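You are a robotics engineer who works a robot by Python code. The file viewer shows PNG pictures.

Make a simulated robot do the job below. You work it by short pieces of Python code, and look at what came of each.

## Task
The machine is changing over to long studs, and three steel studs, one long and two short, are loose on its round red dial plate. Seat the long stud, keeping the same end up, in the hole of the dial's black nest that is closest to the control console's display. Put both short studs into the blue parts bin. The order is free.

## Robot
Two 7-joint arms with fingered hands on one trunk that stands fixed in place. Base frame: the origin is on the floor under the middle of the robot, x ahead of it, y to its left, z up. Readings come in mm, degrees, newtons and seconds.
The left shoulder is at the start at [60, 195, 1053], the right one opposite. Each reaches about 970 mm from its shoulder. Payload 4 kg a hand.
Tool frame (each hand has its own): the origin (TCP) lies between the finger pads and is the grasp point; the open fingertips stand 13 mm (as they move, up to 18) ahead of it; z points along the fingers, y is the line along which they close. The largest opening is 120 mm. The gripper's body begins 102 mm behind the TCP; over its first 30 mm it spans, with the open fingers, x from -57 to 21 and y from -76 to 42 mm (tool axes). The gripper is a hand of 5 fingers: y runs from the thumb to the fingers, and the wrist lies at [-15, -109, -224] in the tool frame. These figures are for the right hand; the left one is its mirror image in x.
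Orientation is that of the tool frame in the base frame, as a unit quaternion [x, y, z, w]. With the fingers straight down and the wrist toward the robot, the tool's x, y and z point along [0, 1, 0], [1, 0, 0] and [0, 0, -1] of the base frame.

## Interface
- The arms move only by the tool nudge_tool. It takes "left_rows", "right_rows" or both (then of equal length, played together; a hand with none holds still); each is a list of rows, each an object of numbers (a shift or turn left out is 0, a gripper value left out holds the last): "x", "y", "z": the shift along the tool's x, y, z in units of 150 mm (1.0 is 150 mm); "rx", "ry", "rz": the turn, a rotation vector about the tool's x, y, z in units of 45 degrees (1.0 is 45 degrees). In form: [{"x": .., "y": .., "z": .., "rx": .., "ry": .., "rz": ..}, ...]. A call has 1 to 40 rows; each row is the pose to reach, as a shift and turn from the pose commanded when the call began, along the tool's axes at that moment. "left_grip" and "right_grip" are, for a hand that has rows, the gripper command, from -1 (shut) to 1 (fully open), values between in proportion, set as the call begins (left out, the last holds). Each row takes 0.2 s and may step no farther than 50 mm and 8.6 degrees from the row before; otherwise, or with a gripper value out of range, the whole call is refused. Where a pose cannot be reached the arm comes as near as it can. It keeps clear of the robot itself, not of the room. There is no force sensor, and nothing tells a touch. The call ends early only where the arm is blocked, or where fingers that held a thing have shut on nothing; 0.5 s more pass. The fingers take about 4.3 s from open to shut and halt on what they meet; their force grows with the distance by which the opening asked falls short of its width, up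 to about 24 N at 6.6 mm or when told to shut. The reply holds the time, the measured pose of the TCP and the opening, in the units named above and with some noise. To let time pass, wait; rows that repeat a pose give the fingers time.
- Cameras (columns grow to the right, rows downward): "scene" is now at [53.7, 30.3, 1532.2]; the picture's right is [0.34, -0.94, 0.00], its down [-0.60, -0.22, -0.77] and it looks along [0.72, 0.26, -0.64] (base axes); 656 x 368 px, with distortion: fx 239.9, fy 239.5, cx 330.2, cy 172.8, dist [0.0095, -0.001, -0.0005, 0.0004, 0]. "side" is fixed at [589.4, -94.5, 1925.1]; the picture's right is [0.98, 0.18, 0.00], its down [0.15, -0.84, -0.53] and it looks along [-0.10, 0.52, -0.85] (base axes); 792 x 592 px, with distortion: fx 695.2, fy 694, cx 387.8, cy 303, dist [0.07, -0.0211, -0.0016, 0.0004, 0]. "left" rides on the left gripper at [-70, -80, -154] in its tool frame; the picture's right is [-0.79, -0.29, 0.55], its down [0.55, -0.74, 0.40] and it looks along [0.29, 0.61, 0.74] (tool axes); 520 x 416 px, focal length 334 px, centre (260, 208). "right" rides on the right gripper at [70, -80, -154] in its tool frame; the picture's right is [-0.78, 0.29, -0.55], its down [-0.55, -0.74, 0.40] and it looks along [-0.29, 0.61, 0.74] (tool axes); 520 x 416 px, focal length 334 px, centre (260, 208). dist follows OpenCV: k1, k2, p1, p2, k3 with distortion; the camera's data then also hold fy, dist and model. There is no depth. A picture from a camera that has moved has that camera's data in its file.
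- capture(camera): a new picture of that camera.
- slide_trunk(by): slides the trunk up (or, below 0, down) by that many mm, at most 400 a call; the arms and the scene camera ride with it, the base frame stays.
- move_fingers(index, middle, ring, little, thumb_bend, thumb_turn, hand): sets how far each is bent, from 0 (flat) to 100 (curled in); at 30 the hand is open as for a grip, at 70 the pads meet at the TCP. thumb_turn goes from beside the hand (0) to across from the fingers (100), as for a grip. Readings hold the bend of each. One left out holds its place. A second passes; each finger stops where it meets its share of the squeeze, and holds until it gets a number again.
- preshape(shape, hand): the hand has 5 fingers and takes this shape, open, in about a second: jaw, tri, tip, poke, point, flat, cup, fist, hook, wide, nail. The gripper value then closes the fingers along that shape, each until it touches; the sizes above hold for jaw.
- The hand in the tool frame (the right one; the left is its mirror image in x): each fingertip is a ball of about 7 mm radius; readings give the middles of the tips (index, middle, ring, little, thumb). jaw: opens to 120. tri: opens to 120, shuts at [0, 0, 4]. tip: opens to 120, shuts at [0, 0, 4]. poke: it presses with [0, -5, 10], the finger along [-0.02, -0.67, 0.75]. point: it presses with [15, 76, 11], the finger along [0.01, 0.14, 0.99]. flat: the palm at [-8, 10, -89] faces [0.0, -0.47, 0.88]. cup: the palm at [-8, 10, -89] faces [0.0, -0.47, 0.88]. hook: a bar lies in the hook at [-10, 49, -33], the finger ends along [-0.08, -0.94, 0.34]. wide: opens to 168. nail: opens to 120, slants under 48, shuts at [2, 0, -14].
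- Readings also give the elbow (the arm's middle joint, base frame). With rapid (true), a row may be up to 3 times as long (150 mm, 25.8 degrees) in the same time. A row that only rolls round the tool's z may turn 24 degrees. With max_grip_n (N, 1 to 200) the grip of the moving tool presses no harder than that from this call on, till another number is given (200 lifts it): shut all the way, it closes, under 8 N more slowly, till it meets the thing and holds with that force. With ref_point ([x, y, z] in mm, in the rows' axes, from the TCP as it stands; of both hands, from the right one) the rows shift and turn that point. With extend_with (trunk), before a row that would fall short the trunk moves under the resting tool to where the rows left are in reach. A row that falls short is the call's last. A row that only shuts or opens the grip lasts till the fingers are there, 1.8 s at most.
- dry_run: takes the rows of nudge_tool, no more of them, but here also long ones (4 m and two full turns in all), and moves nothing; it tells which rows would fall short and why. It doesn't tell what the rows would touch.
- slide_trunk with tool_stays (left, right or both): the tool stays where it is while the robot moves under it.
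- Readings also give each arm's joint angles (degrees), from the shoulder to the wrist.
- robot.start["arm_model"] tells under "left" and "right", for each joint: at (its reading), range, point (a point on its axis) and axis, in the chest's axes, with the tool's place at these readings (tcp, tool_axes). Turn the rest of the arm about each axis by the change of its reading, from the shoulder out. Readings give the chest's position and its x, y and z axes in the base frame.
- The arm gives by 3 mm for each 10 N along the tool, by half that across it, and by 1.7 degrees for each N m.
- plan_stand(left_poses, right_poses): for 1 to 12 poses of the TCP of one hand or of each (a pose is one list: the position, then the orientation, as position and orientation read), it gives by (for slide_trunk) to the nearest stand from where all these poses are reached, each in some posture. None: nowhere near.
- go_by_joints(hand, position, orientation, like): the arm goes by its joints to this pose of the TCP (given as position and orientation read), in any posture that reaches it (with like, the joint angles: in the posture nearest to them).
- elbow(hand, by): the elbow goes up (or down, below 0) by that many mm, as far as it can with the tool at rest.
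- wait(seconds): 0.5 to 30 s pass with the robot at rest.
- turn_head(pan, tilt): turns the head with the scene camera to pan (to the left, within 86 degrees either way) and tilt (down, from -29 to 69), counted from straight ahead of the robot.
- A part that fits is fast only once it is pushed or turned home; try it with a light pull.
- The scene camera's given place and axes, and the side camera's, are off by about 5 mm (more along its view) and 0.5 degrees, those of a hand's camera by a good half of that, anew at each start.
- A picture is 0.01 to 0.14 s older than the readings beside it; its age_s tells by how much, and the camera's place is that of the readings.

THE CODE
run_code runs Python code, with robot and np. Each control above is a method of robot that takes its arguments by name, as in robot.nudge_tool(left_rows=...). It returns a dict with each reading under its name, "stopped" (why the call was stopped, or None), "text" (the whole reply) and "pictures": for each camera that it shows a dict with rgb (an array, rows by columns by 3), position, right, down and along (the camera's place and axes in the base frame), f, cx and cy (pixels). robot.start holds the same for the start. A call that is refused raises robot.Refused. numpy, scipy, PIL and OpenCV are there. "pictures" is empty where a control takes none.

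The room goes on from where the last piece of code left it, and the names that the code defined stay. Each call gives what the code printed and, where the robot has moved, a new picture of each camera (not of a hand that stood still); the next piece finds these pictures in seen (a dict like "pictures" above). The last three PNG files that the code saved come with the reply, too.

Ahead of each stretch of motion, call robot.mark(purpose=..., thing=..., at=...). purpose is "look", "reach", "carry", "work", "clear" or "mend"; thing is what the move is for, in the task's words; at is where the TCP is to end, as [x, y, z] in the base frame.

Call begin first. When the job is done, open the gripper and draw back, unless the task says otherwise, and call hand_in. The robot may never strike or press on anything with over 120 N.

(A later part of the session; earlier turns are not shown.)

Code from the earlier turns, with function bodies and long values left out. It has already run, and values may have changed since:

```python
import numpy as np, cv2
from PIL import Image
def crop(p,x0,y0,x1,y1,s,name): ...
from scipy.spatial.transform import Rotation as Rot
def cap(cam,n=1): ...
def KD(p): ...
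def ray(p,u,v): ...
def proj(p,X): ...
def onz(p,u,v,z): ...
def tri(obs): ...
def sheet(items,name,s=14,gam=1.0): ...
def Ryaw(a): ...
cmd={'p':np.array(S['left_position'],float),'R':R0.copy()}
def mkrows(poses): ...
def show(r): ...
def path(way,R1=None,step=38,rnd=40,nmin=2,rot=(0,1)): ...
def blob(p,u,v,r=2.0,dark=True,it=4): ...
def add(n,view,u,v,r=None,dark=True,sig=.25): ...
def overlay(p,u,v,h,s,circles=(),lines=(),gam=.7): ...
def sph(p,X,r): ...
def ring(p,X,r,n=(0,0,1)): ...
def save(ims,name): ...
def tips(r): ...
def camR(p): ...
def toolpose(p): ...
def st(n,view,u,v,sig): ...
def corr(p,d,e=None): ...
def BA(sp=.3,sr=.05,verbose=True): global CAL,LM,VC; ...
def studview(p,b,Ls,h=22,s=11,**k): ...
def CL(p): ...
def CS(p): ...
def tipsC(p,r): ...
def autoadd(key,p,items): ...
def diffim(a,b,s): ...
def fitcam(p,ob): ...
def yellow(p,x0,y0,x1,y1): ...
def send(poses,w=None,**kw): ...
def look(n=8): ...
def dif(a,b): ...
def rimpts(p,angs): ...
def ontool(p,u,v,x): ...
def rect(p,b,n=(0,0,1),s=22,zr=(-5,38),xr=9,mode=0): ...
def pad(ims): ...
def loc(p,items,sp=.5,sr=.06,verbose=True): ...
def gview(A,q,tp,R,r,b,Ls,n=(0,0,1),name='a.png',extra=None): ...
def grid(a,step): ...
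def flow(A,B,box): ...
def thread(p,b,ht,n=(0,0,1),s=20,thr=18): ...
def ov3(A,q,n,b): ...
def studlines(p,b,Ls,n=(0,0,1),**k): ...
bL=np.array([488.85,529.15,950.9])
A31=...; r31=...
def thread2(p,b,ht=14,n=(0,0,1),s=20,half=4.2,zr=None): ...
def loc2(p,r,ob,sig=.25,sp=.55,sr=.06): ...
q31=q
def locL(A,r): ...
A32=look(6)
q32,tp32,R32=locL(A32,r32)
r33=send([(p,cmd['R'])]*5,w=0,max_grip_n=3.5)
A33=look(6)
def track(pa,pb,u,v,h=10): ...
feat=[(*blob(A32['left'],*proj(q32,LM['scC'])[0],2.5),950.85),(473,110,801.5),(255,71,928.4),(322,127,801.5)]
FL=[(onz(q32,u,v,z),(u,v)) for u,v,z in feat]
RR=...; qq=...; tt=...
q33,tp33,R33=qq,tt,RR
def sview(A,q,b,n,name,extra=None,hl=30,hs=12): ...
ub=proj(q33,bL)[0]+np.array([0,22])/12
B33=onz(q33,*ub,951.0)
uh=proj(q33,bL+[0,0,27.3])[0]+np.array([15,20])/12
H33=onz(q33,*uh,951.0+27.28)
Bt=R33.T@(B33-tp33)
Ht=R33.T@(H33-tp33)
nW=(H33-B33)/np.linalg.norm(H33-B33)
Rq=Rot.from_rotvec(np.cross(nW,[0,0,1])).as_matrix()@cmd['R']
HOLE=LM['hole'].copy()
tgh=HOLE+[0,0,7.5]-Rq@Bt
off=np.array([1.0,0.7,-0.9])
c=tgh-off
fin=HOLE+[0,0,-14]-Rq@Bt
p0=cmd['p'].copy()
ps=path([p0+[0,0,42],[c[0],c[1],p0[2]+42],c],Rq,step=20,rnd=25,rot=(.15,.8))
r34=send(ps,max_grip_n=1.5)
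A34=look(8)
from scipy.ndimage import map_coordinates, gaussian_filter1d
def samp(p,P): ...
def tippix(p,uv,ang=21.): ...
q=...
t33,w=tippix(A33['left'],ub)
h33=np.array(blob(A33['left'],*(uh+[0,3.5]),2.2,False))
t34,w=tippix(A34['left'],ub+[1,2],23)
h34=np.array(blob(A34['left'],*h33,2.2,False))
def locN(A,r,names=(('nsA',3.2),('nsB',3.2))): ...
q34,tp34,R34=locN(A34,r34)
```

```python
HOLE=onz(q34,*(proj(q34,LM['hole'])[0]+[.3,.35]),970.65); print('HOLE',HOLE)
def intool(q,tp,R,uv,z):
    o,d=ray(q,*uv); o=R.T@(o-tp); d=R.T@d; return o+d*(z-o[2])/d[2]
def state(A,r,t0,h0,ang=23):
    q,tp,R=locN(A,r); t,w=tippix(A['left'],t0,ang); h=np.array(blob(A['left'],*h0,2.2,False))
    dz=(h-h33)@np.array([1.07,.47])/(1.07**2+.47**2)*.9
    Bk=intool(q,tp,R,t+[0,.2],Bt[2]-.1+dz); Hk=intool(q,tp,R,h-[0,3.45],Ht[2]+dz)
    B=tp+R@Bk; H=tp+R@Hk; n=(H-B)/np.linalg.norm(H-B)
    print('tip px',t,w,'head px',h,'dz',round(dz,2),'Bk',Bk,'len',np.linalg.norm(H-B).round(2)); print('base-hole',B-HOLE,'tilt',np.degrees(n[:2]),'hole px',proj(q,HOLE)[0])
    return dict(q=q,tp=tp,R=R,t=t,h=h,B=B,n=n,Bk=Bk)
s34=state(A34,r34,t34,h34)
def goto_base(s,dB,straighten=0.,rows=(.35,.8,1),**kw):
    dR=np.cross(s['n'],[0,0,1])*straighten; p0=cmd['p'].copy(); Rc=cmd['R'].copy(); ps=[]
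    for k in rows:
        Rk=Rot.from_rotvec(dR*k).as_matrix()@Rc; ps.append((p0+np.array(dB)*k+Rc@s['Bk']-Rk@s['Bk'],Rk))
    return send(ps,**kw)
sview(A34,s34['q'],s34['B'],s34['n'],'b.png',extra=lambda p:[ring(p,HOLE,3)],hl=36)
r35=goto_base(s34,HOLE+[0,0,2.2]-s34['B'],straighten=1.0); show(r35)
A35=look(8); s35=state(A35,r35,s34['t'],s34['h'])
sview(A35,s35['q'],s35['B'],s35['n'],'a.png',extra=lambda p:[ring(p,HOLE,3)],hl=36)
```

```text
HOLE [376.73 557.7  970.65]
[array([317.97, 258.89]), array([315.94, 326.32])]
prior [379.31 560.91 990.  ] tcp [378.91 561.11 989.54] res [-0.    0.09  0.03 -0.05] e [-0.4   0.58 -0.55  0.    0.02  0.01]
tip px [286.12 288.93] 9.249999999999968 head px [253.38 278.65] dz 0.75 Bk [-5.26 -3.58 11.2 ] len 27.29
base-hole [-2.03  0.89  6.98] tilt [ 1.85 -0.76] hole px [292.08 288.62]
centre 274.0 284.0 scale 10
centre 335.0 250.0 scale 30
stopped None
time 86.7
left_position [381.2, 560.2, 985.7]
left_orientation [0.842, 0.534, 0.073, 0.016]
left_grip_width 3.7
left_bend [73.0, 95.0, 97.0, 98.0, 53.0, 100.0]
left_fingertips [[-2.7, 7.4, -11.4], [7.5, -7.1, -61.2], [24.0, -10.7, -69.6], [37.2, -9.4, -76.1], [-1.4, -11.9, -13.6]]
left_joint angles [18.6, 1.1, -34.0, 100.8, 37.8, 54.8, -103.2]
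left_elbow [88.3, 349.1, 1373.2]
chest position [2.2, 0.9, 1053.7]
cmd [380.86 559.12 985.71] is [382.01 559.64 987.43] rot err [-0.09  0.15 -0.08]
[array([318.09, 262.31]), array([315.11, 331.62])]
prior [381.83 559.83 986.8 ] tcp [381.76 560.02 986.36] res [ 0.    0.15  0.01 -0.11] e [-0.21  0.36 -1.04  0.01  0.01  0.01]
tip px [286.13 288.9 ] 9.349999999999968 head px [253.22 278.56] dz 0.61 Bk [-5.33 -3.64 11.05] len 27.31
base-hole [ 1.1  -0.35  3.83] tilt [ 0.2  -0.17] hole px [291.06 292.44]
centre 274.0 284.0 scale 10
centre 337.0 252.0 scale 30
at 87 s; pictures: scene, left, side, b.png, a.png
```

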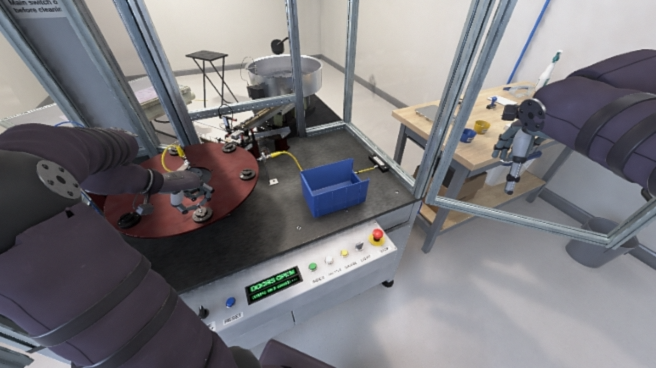

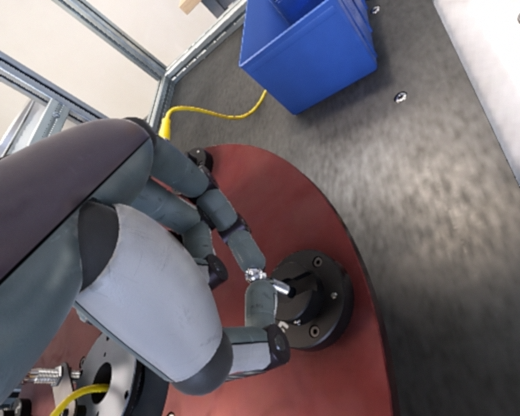

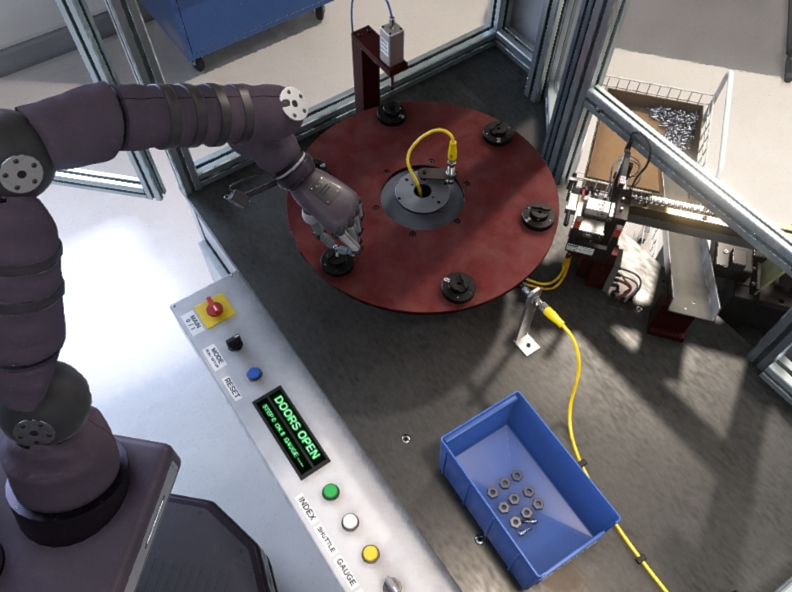

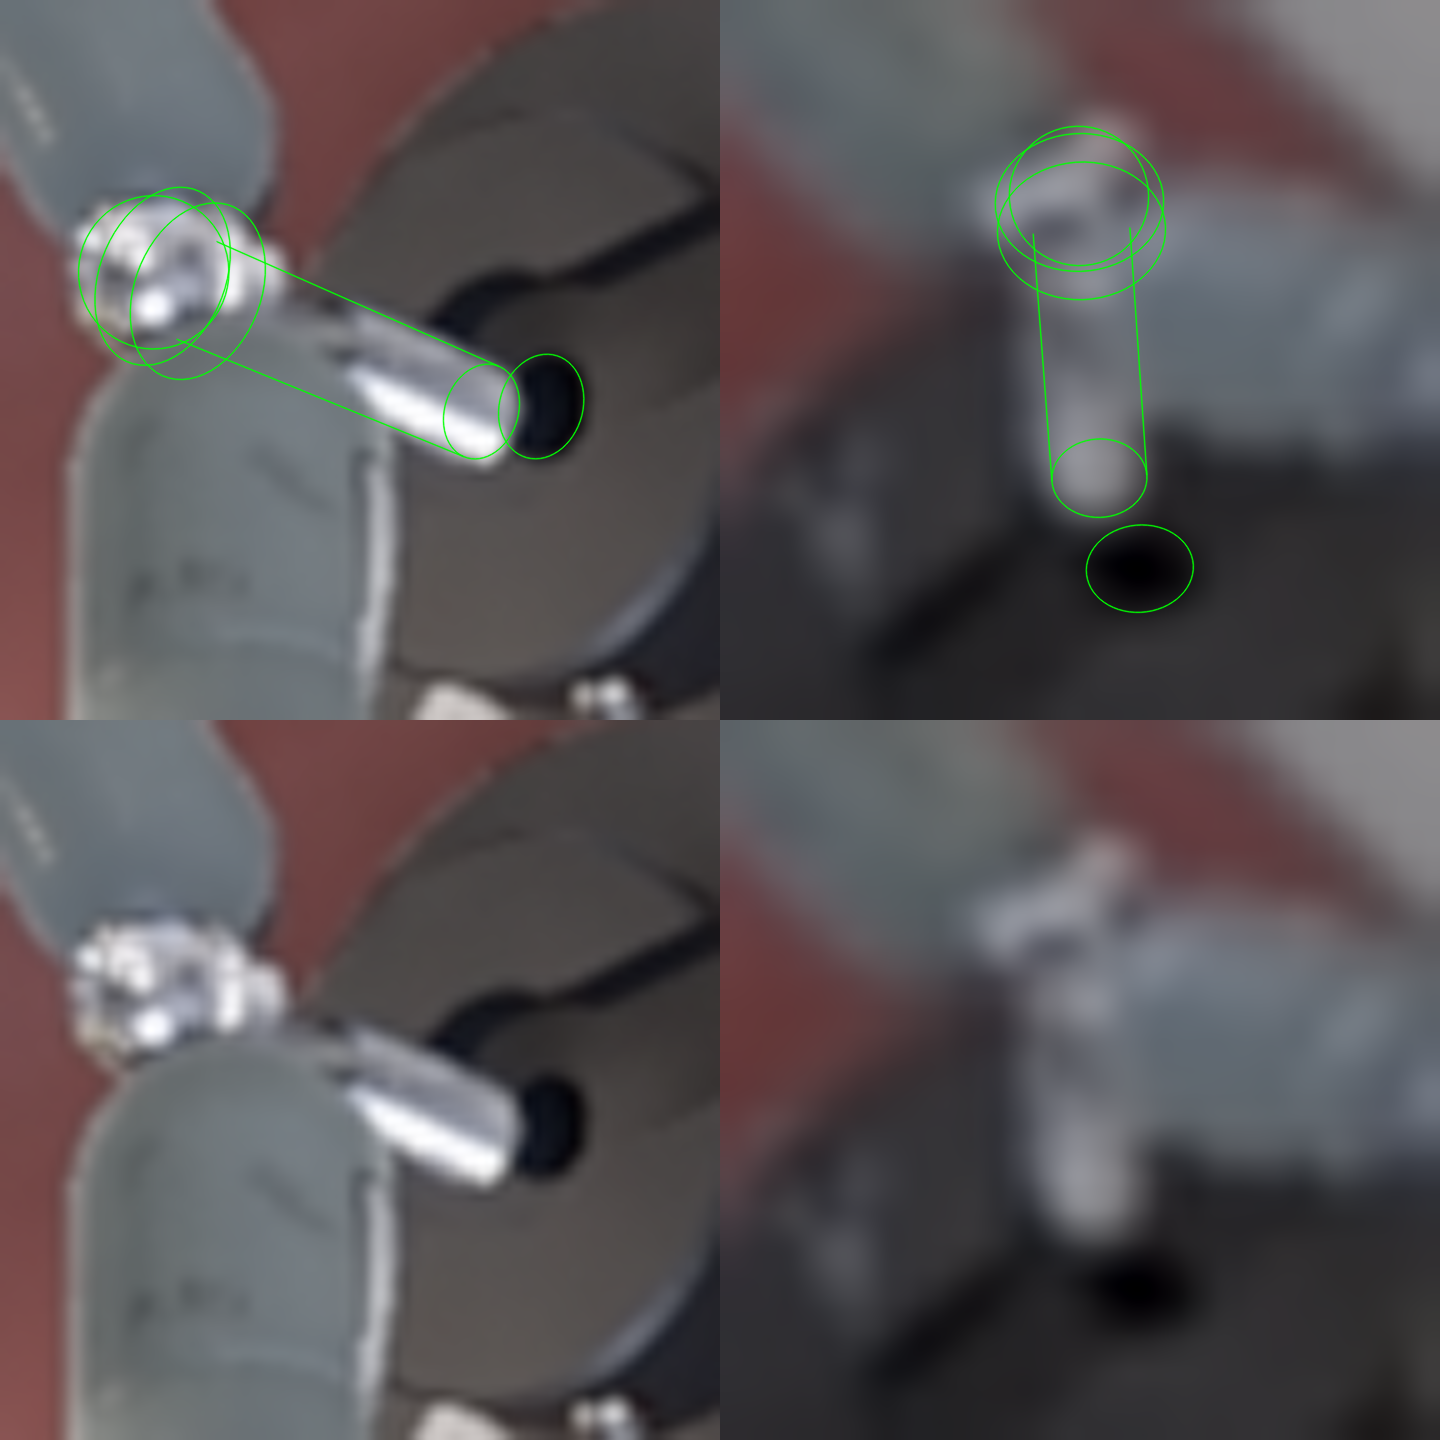

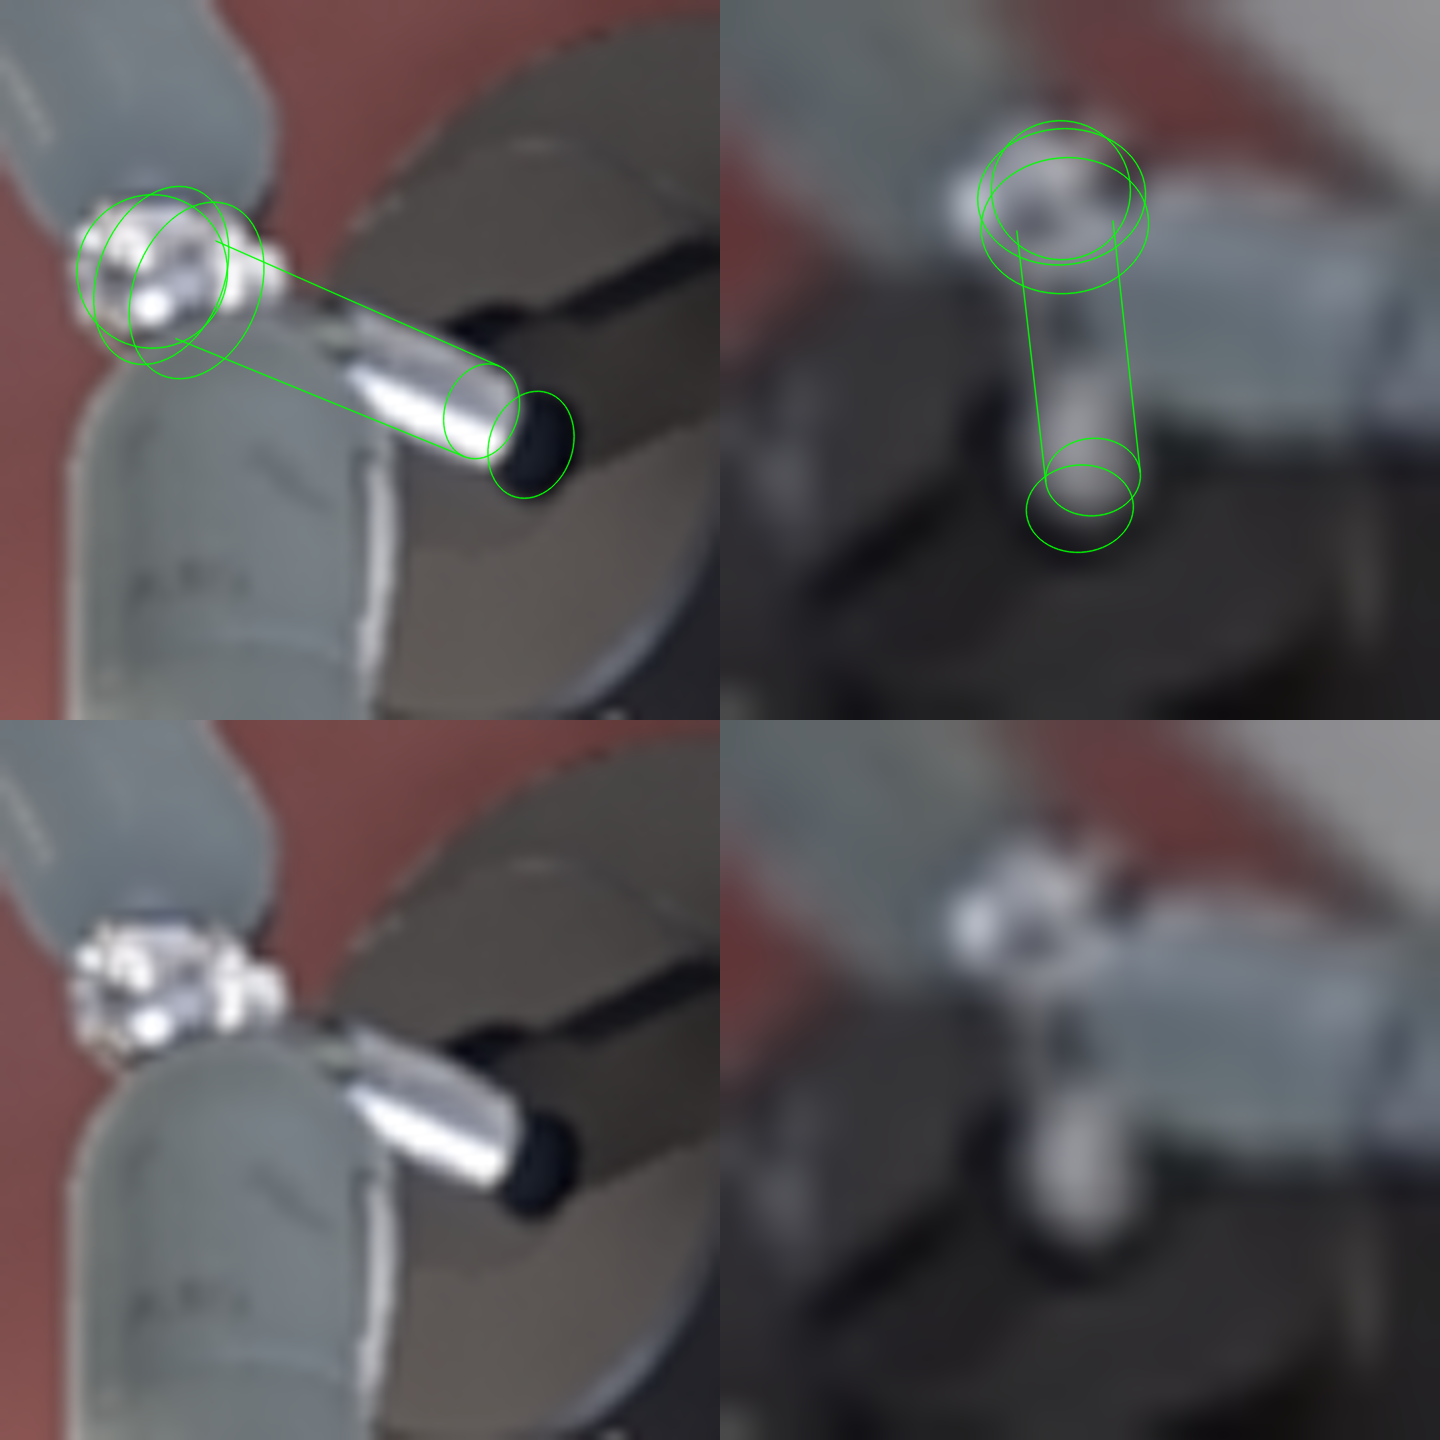

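```python
HOLE=HOLE+[-0.1,0,-0.05]
r36=goto_base(s35,[-1.1,0.35,-1.7],rows=(.6,1,1)); show(r36)
A36=look(8); s36=state(A36,r36,s35['t'],s35['h']); print('off',s36['tp']-cmd['p'])
sview(A36,s36['q'],s36['B'],s36['n'],'a.png',extra=lambda p:[ring(p,HOLE,3)],hl=36)
```

```text
stopped None
time 87.5
left_position [379.9, 561.3, 983.1]
left_orientation [0.842, 0.535, 0.073, 0.016]
left_grip_width 3.7
left_bend [73.0, 95.0, 97.0, 98.0, 53.0, 100.0]
left_fingertips [[-2.7, 7.4, -11.4], [7.5, -7.1, -61.2], [24.0, -10.7, -69.6], [37.2, -9.4, -76.1], [-1.4, -11.9, -13.6]]
left_joint angles [18.9, 1.3, -34.3, 101.0, 38.3, 54.9, -103.8]
left_elbow [89.3, 345.2, 1370.8]
chest position [2.2, 0.8, 1053.7]
cmd [379.76 559.47 984.01] is [380.82 559.57 983.32] rot err [-0.2   0.12  0.01]
[array([314.11, 259.42]), array([310.66, 328.56])]
prior [380.59 560.35 983.44] tcp [380.48 560.35 983.32] res [ 0.05  0.02 -0.04 -0.01] e [-0.33  0.78  0.01  0.    0.01 -0.  ]
tip px [286.02 289.02] 9.099999999999966 head px [253.21 278.55] dz 0.59 Bk [-5.25 -3.68 11.04] len 27.3
base-hole [-0.07  0.03  0.85] tilt [ 0.16 -0.23] hole px [286.91 289.49]
off [ 0.72  0.88 -0.7 ]
centre 274.0 284.0 scale 10
centre 336.0 253.0 scale 30
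at 87 s; pictures: scene, side, a.png
```

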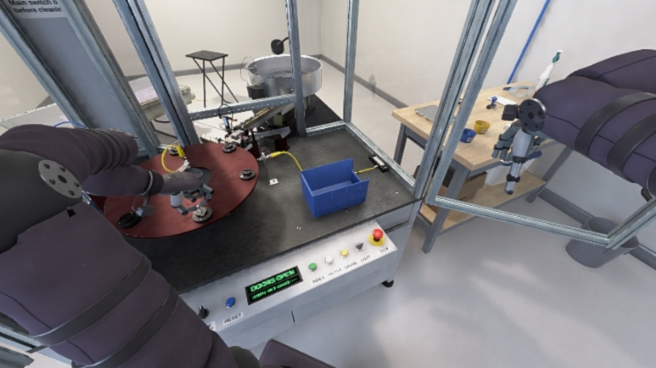

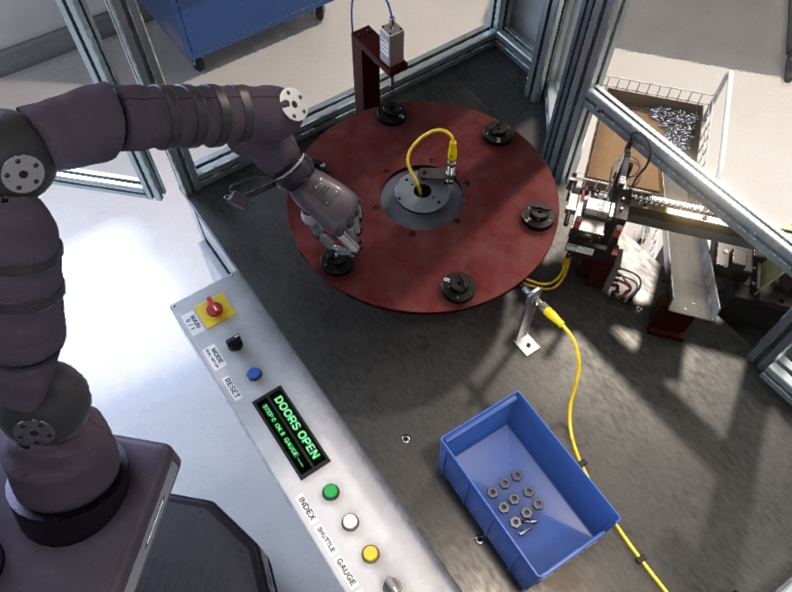

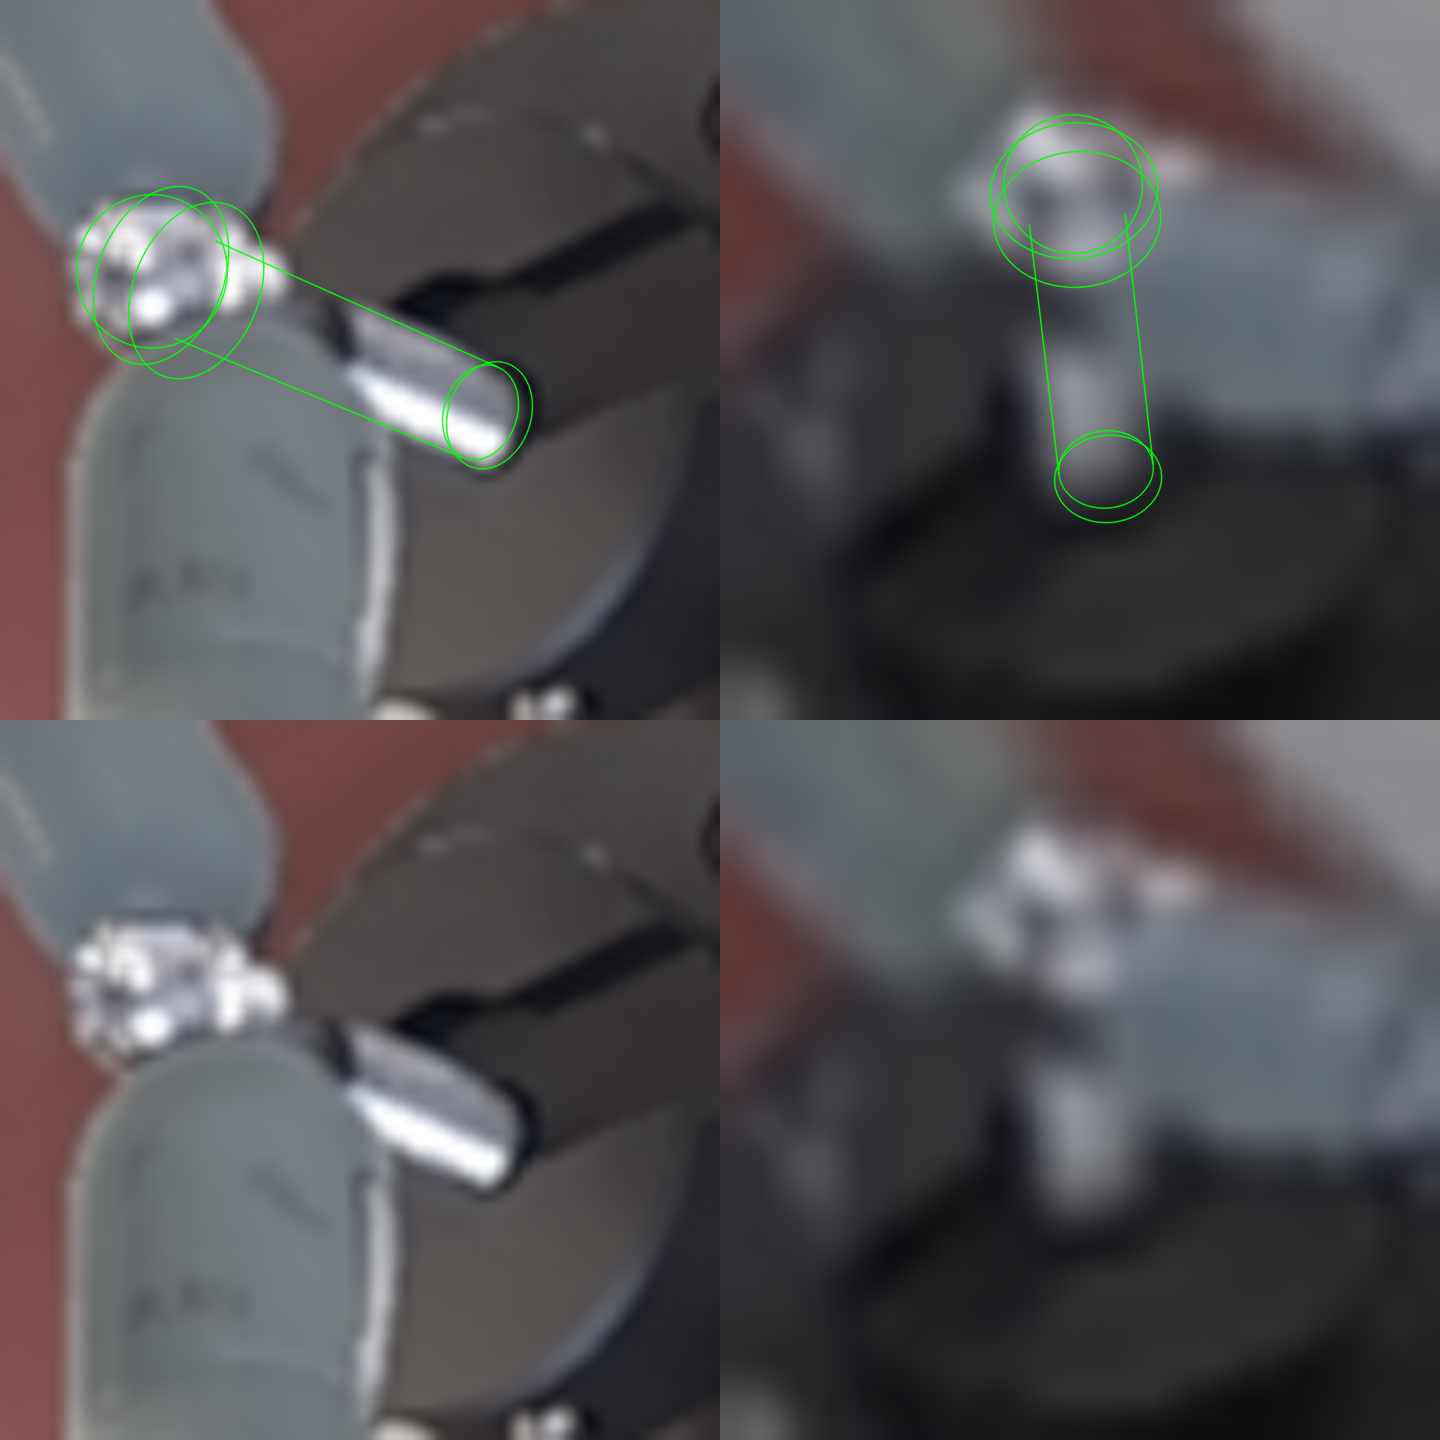

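```python
r37=goto_base(s36,[0.22,0.03,-2.6],rows=(.3,.6,.85,1)); show(r37)
A37=look(8); s37=state(A37,r37,s36['t'],s36['h']); print('off',s37['tp']-cmd['p'])
Bp=s37['tp']+s37['R']@s36['Bk']; print('base if rigid',Bp-HOLE)
sview(A37,s37['q'],Bp,s36['n'],'a.png',extra=lambda p:[ring(p,HOLE,3)],hl=36)
```

```text
stopped None
time 88.3
left_position [380.9, 559.9, 980.8]
left_orientation [0.842, 0.535, 0.073, 0.016]
left_grip_width 3.7
left_bend [73.0, 95.0, 97.0, 98.0, 53.0, 100.0]
left_fingertips [[-2.7, 7.4, -11.4], [7.5, -7.1, -61.2], [24.0, -10.7, -69.6], [37.2, -9.4, -76.1], [-1.4, -11.9, -13.6]]
left_joint angles [18.9, 1.4, -34.3, 101.2, 38.4, 54.7, -104.0]
left_elbow [93.0, 345.3, 1371.0]
chest position [2.2, 0.8, 1053.7]
cmd [379.98 559.5  981.41] is [379.55 560.41 982.46] rot err [-0.16  0.11 -0.01]
[array([312.67, 259.49]), array([308.99, 329.1 ])]
prior [380.45 560.07 981.86] tcp [380.73 559.89 981.92] res [-0.01  0.03  0.   -0.04] e [ 1.16 -0.5  -0.56 -0.   -0.01 -0.  ]
tip px [285.86 289.01] 8.949999999999967 head px [253.21 278.55] dz 0.59 Bk [-5.16 -3.62 11.04] len 27.29
base-hole [ 0.27 -0.35 -0.54] tilt [-0.03 -0.38] hole px [285.2  289.76]
off [0.76 0.4  0.5 ]
base if rigid [ 0.19 -0.41 -0.55]
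centre 274.0 284.0 scale 10
centre 337.0 254.0 scale 30
at 88 s; pictures: scene, side, a.png
```

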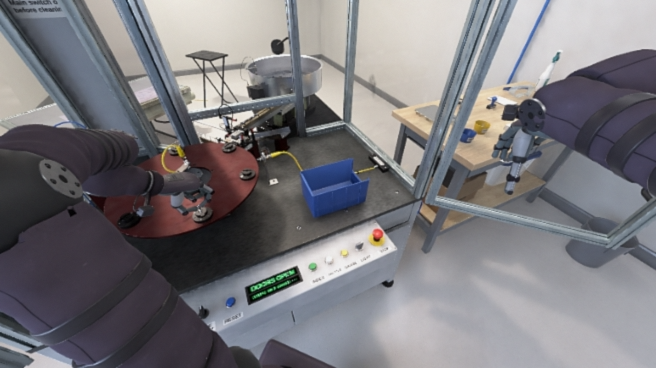

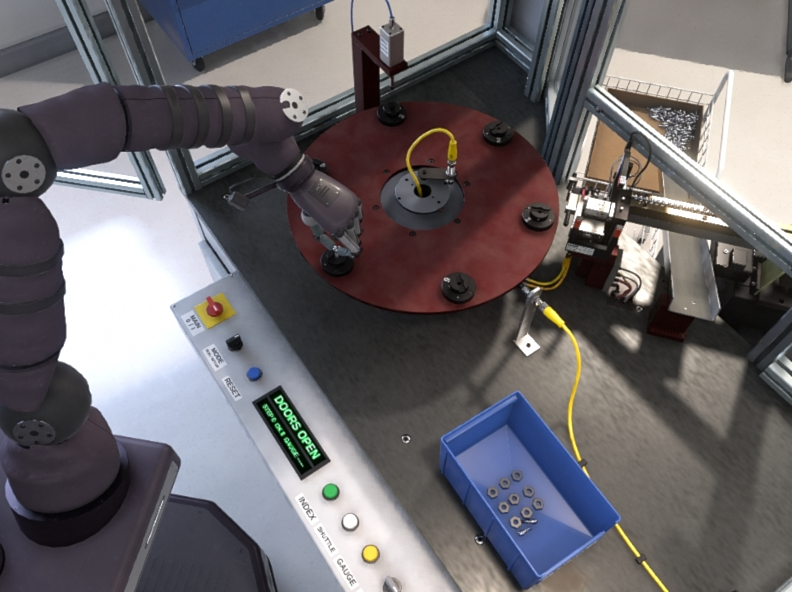

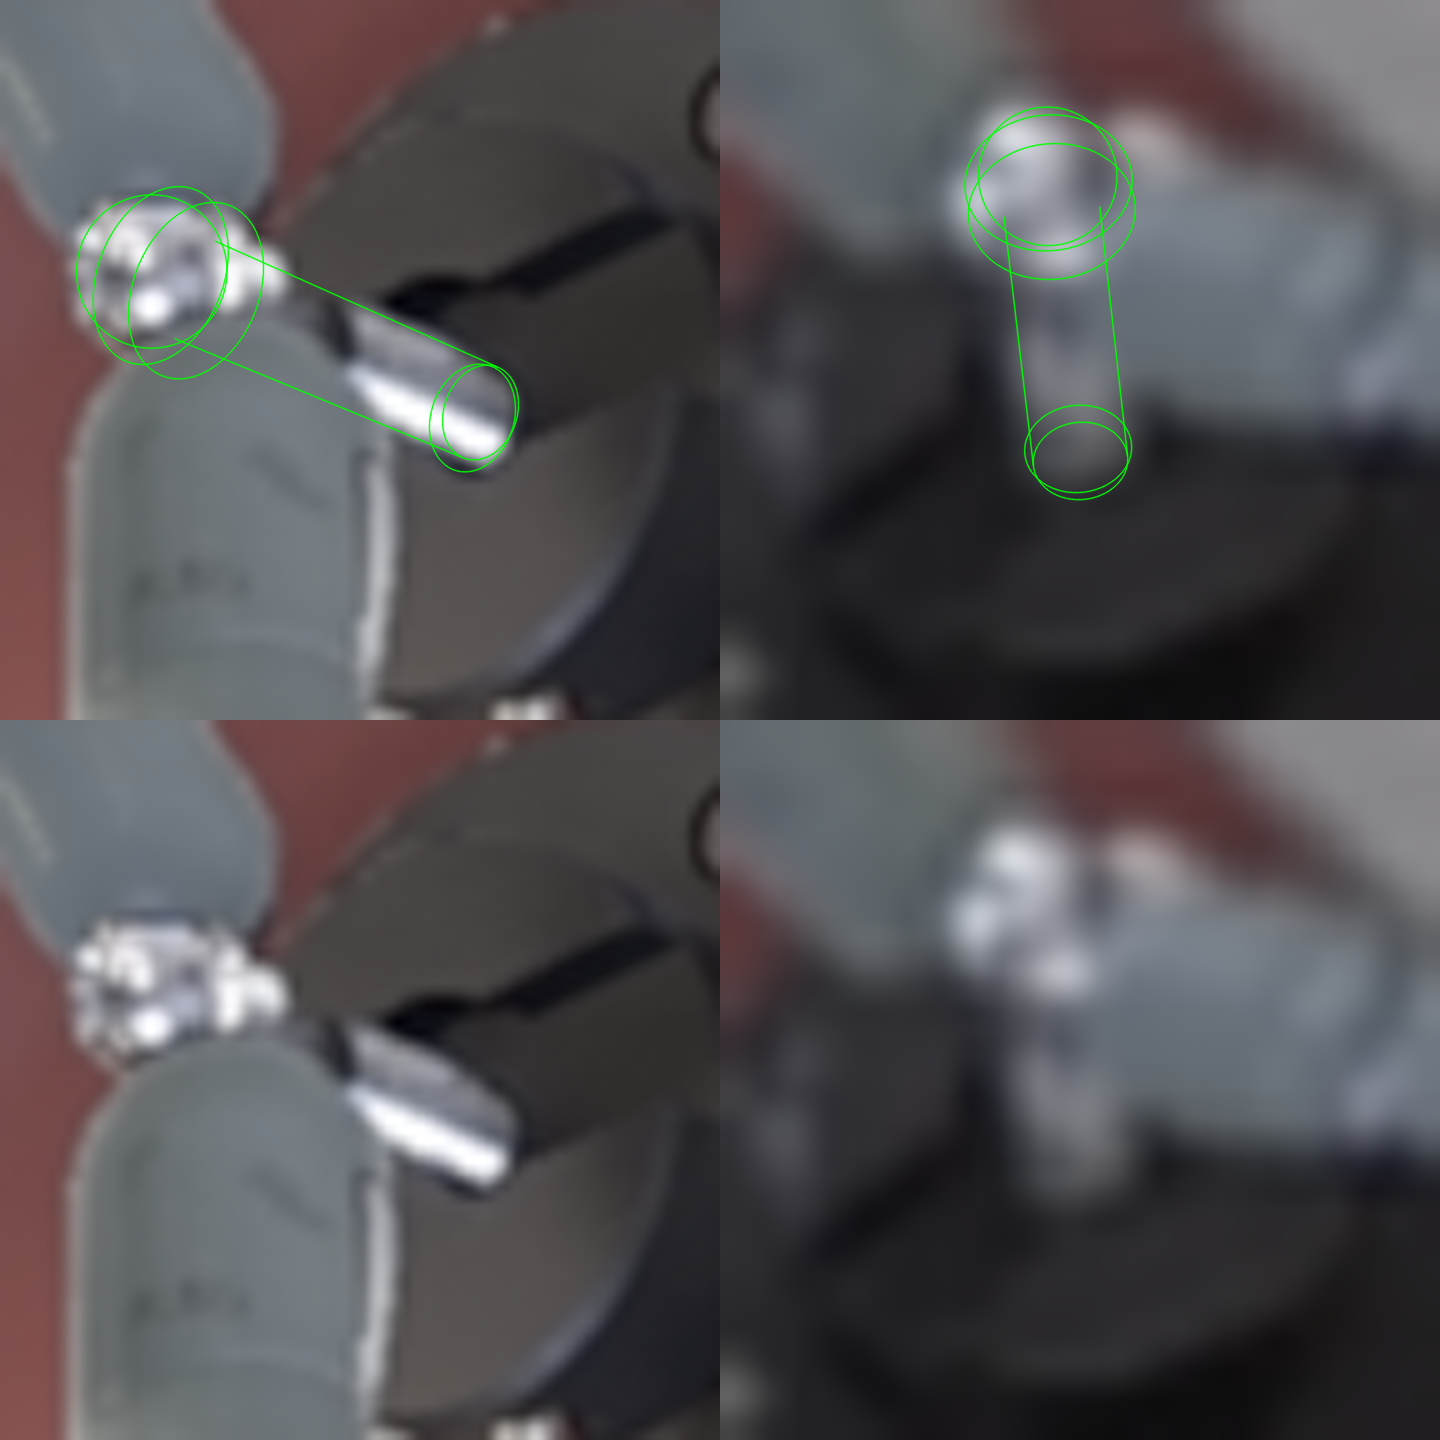

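```python
r38=goto_base(s36,[0.0,0.15,-2.0],rows=(.4,.8,1,1)); show(r38)
A38=look(8); s38=state(A38,r38,s36['t'],s36['h']); print('off',s38['tp']-cmd['p'])
Bp=s38['tp']+s38['R']@s36['Bk']; print('base if rigid',Bp-HOLE)
sview(A38,s38['q'],Bp,s36['n'],'a.png',extra=lambda p:[ring(p,HOLE,3)],hl=36)
```

```text
stopped None
time 89.6
left_position [380.9, 559.8, 978.6]
left_orientation [0.842, 0.535, 0.073, 0.016]
left_grip_width 3.7
left_bend [73.0, 95.0, 97.0, 98.0, 53.0, 100.0]
left_fingertips [[-2.7, 7.4, -11.4], [7.5, -7.1, -61.2], [24.0, -10.7, -69.6], [37.2, -9.4, -76.1], [-1.4, -11.9, -13.6]]
left_joint angles [19.1, 1.8, -34.4, 101.2, 38.9, 54.6, -104.6]
left_elbow [94.6, 345.5, 1369.2]
chest position [2.3, 0.8, 1053.7]
cmd [379.98 559.65 979.41] is [381.17 558.78 978.53] rot err [-0.2   0.21 -0.07]
[array([310.05, 257.69]), array([306.19, 327.92])]
prior [381.26 559.2  978.8 ] tcp [380.99 560.09 978.8 ] res [ 0.    0.02 -0.02  0.03] e [-0.14  1.21  0.27  0.03  0.01  0.02]
tip px [284.18 288.49] 8.549999999999969 head px [253.2  278.55] dz 0.59 Bk [-4.34 -2.84 11.03] len 27.14
base-hole [ 1.56  0.25 -3.47] tilt [-2.14 -1.24] hole px [282.2  288.27]
off [ 1.01  0.44 -0.61]
base if rigid [ 0.42 -0.21 -3.66]
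centre 274.0 284.0 scale 10
centre 337.0 255.0 scale 30
at 90 s; pictures: scene, side, a.png
```

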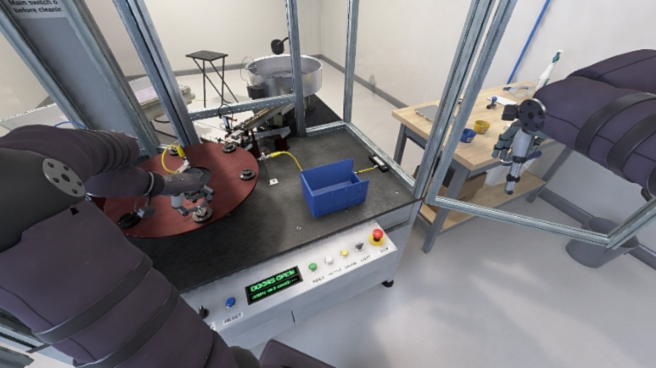

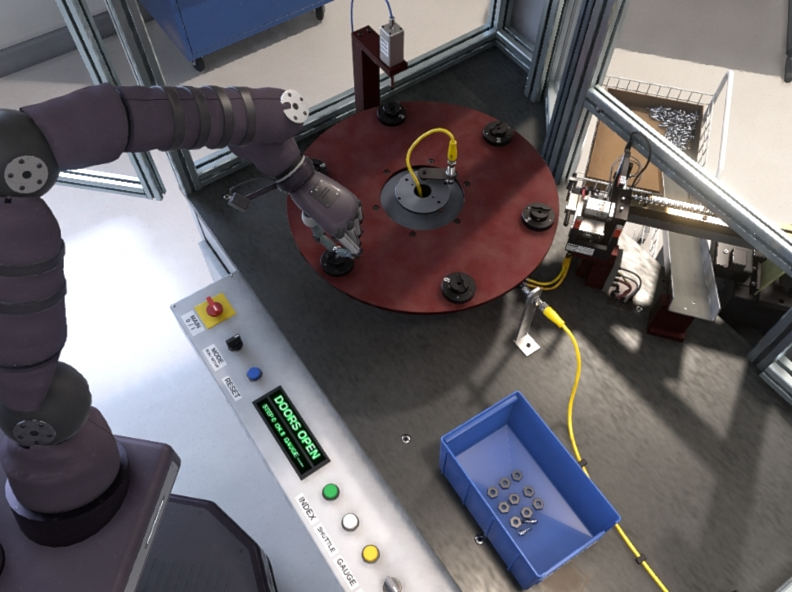

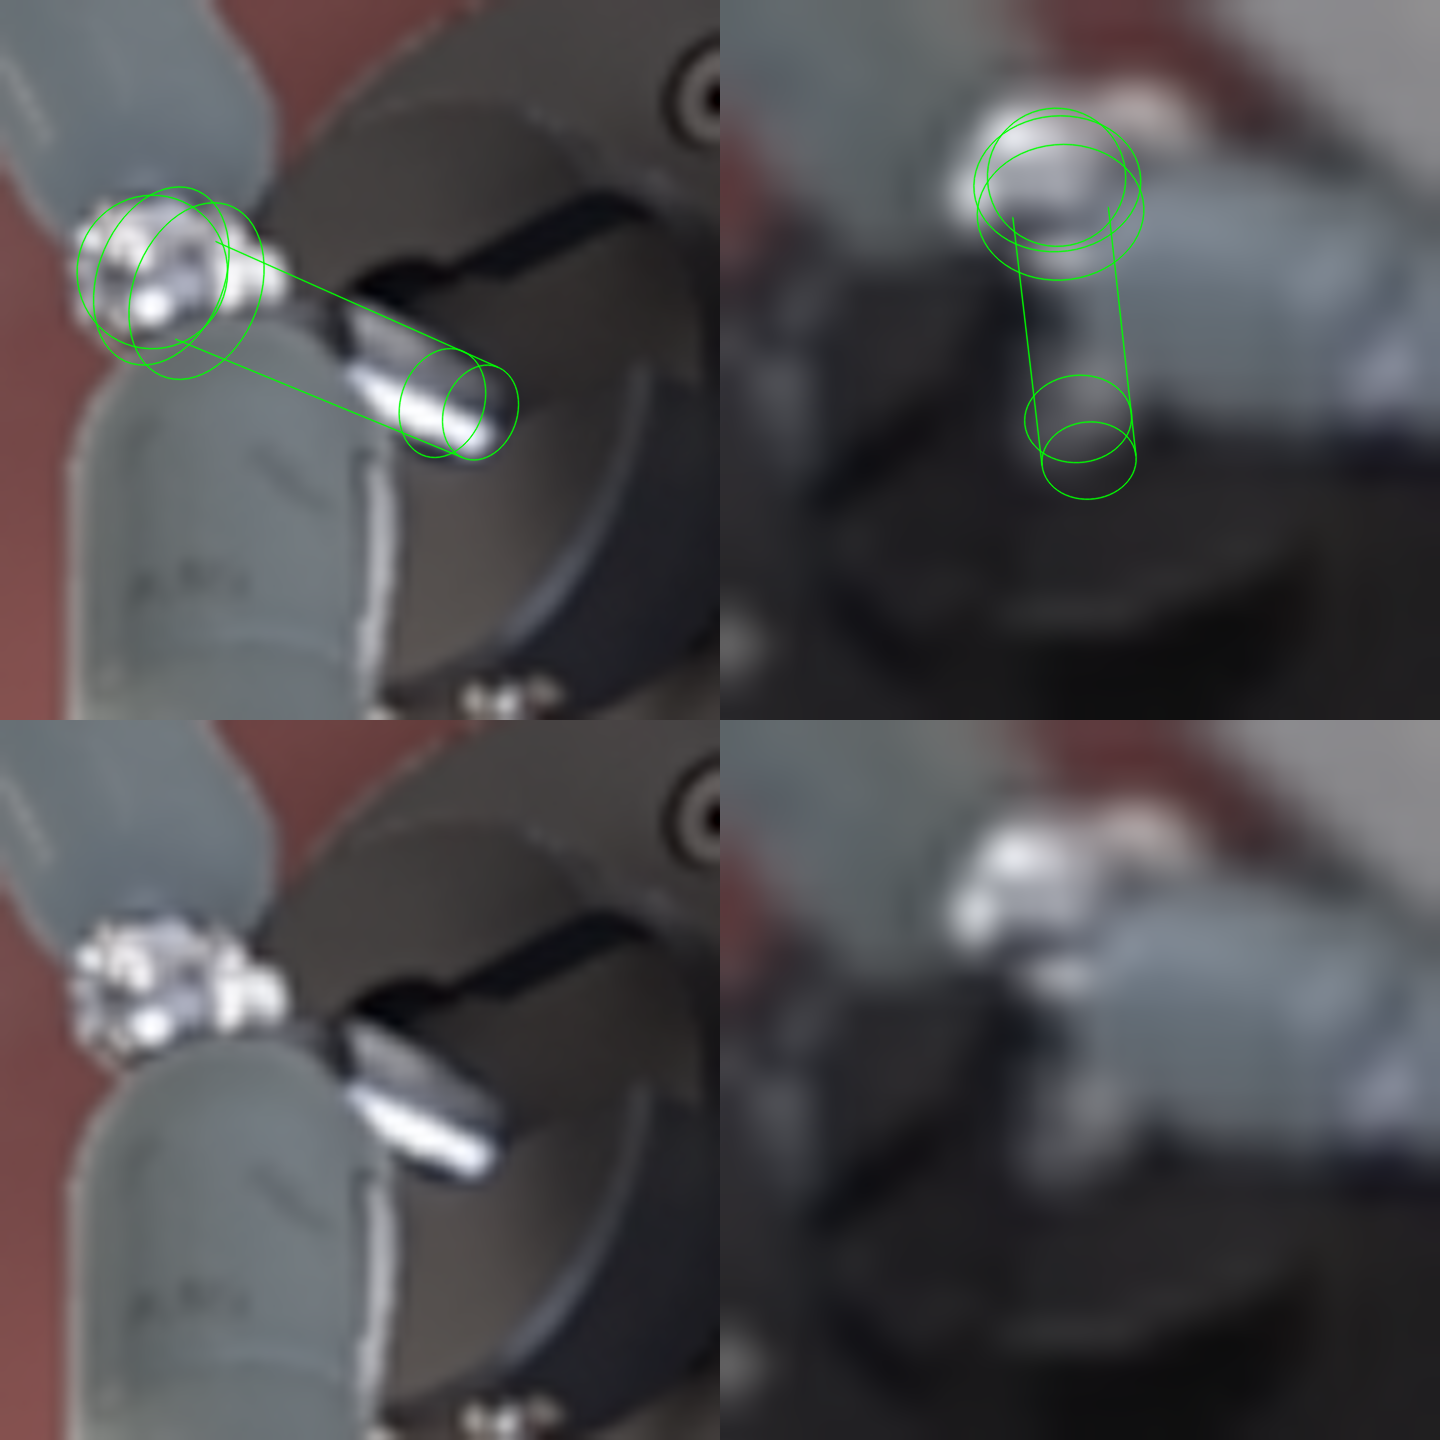

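```python
r39=goto_base(s36,[-0.25,0.2,-8.5],rows=(.12,.33,.57,.8,.95,1)); show(r39)
A39=look(8); q39,tp39,R39=locN(A39,r39); print('off',tp39-cmd['p'], blob(A39['left'],*s36['h'],2.2,False))
Bp=tp39+R39@s36['Bk']; print('base if rigid',Bp-HOLE); print(tp39+np.array(r39['left_fingertips'])[[0,4]]@R39.T)
sview(A39,q39,Bp,s36['n'],'a.png',extra=lambda p:[ring(p,HOLE,3)],hl=36)
```

```text
stopped None
time 91.0
left_position [379.6, 560.7, 970.1]
left_orientation [0.842, 0.535, 0.073, 0.016]
left_grip_width 3.7
left_bend [73.0, 95.0, 97.0, 98.0, 53.0, 100.0]
left_fingertips [[-2.7, 7.4, -11.4], [7.5, -7.1, -61.2], [24.0, -10.7, -69.6], [37.2, -9.4, -76.1], [-1.4, -11.9, -13.6]]
left_joint angles [19.6, 2.7, -34.7, 101.5, 40.3, 54.4, -106.4]
left_elbow [97.8, 349.4, 1369.1]
chest position [2.3, 0.8, 1053.7]
cmd [379.73 559.85 970.91] is [379.85 559.76 971.46] rot err [-0.22  0.19  0.03]
[array([300.92, 251.48]), array([295.92, 323.  ])]
prior [379.95 560.14 971.01] tcp [379.78 560.47 970.66] res [ 0.02  0.1  -0.01 -0.06] e [-0.03  0.67 -0.78  0.01  0.01  0.01]
off [ 0.05  0.62 -0.26] (253.1177322783431, 278.5544946990184)
base if rigid [ -0.78   0.15 -11.8 ]
[[383.69 554.3  982.44]
 [366.6  563.62 982.69]]
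centre 274.0 284.0 scale 10
centre 337.0 257.0 scale 30
at 91 s; pictures: scene, left, side, a.png
```

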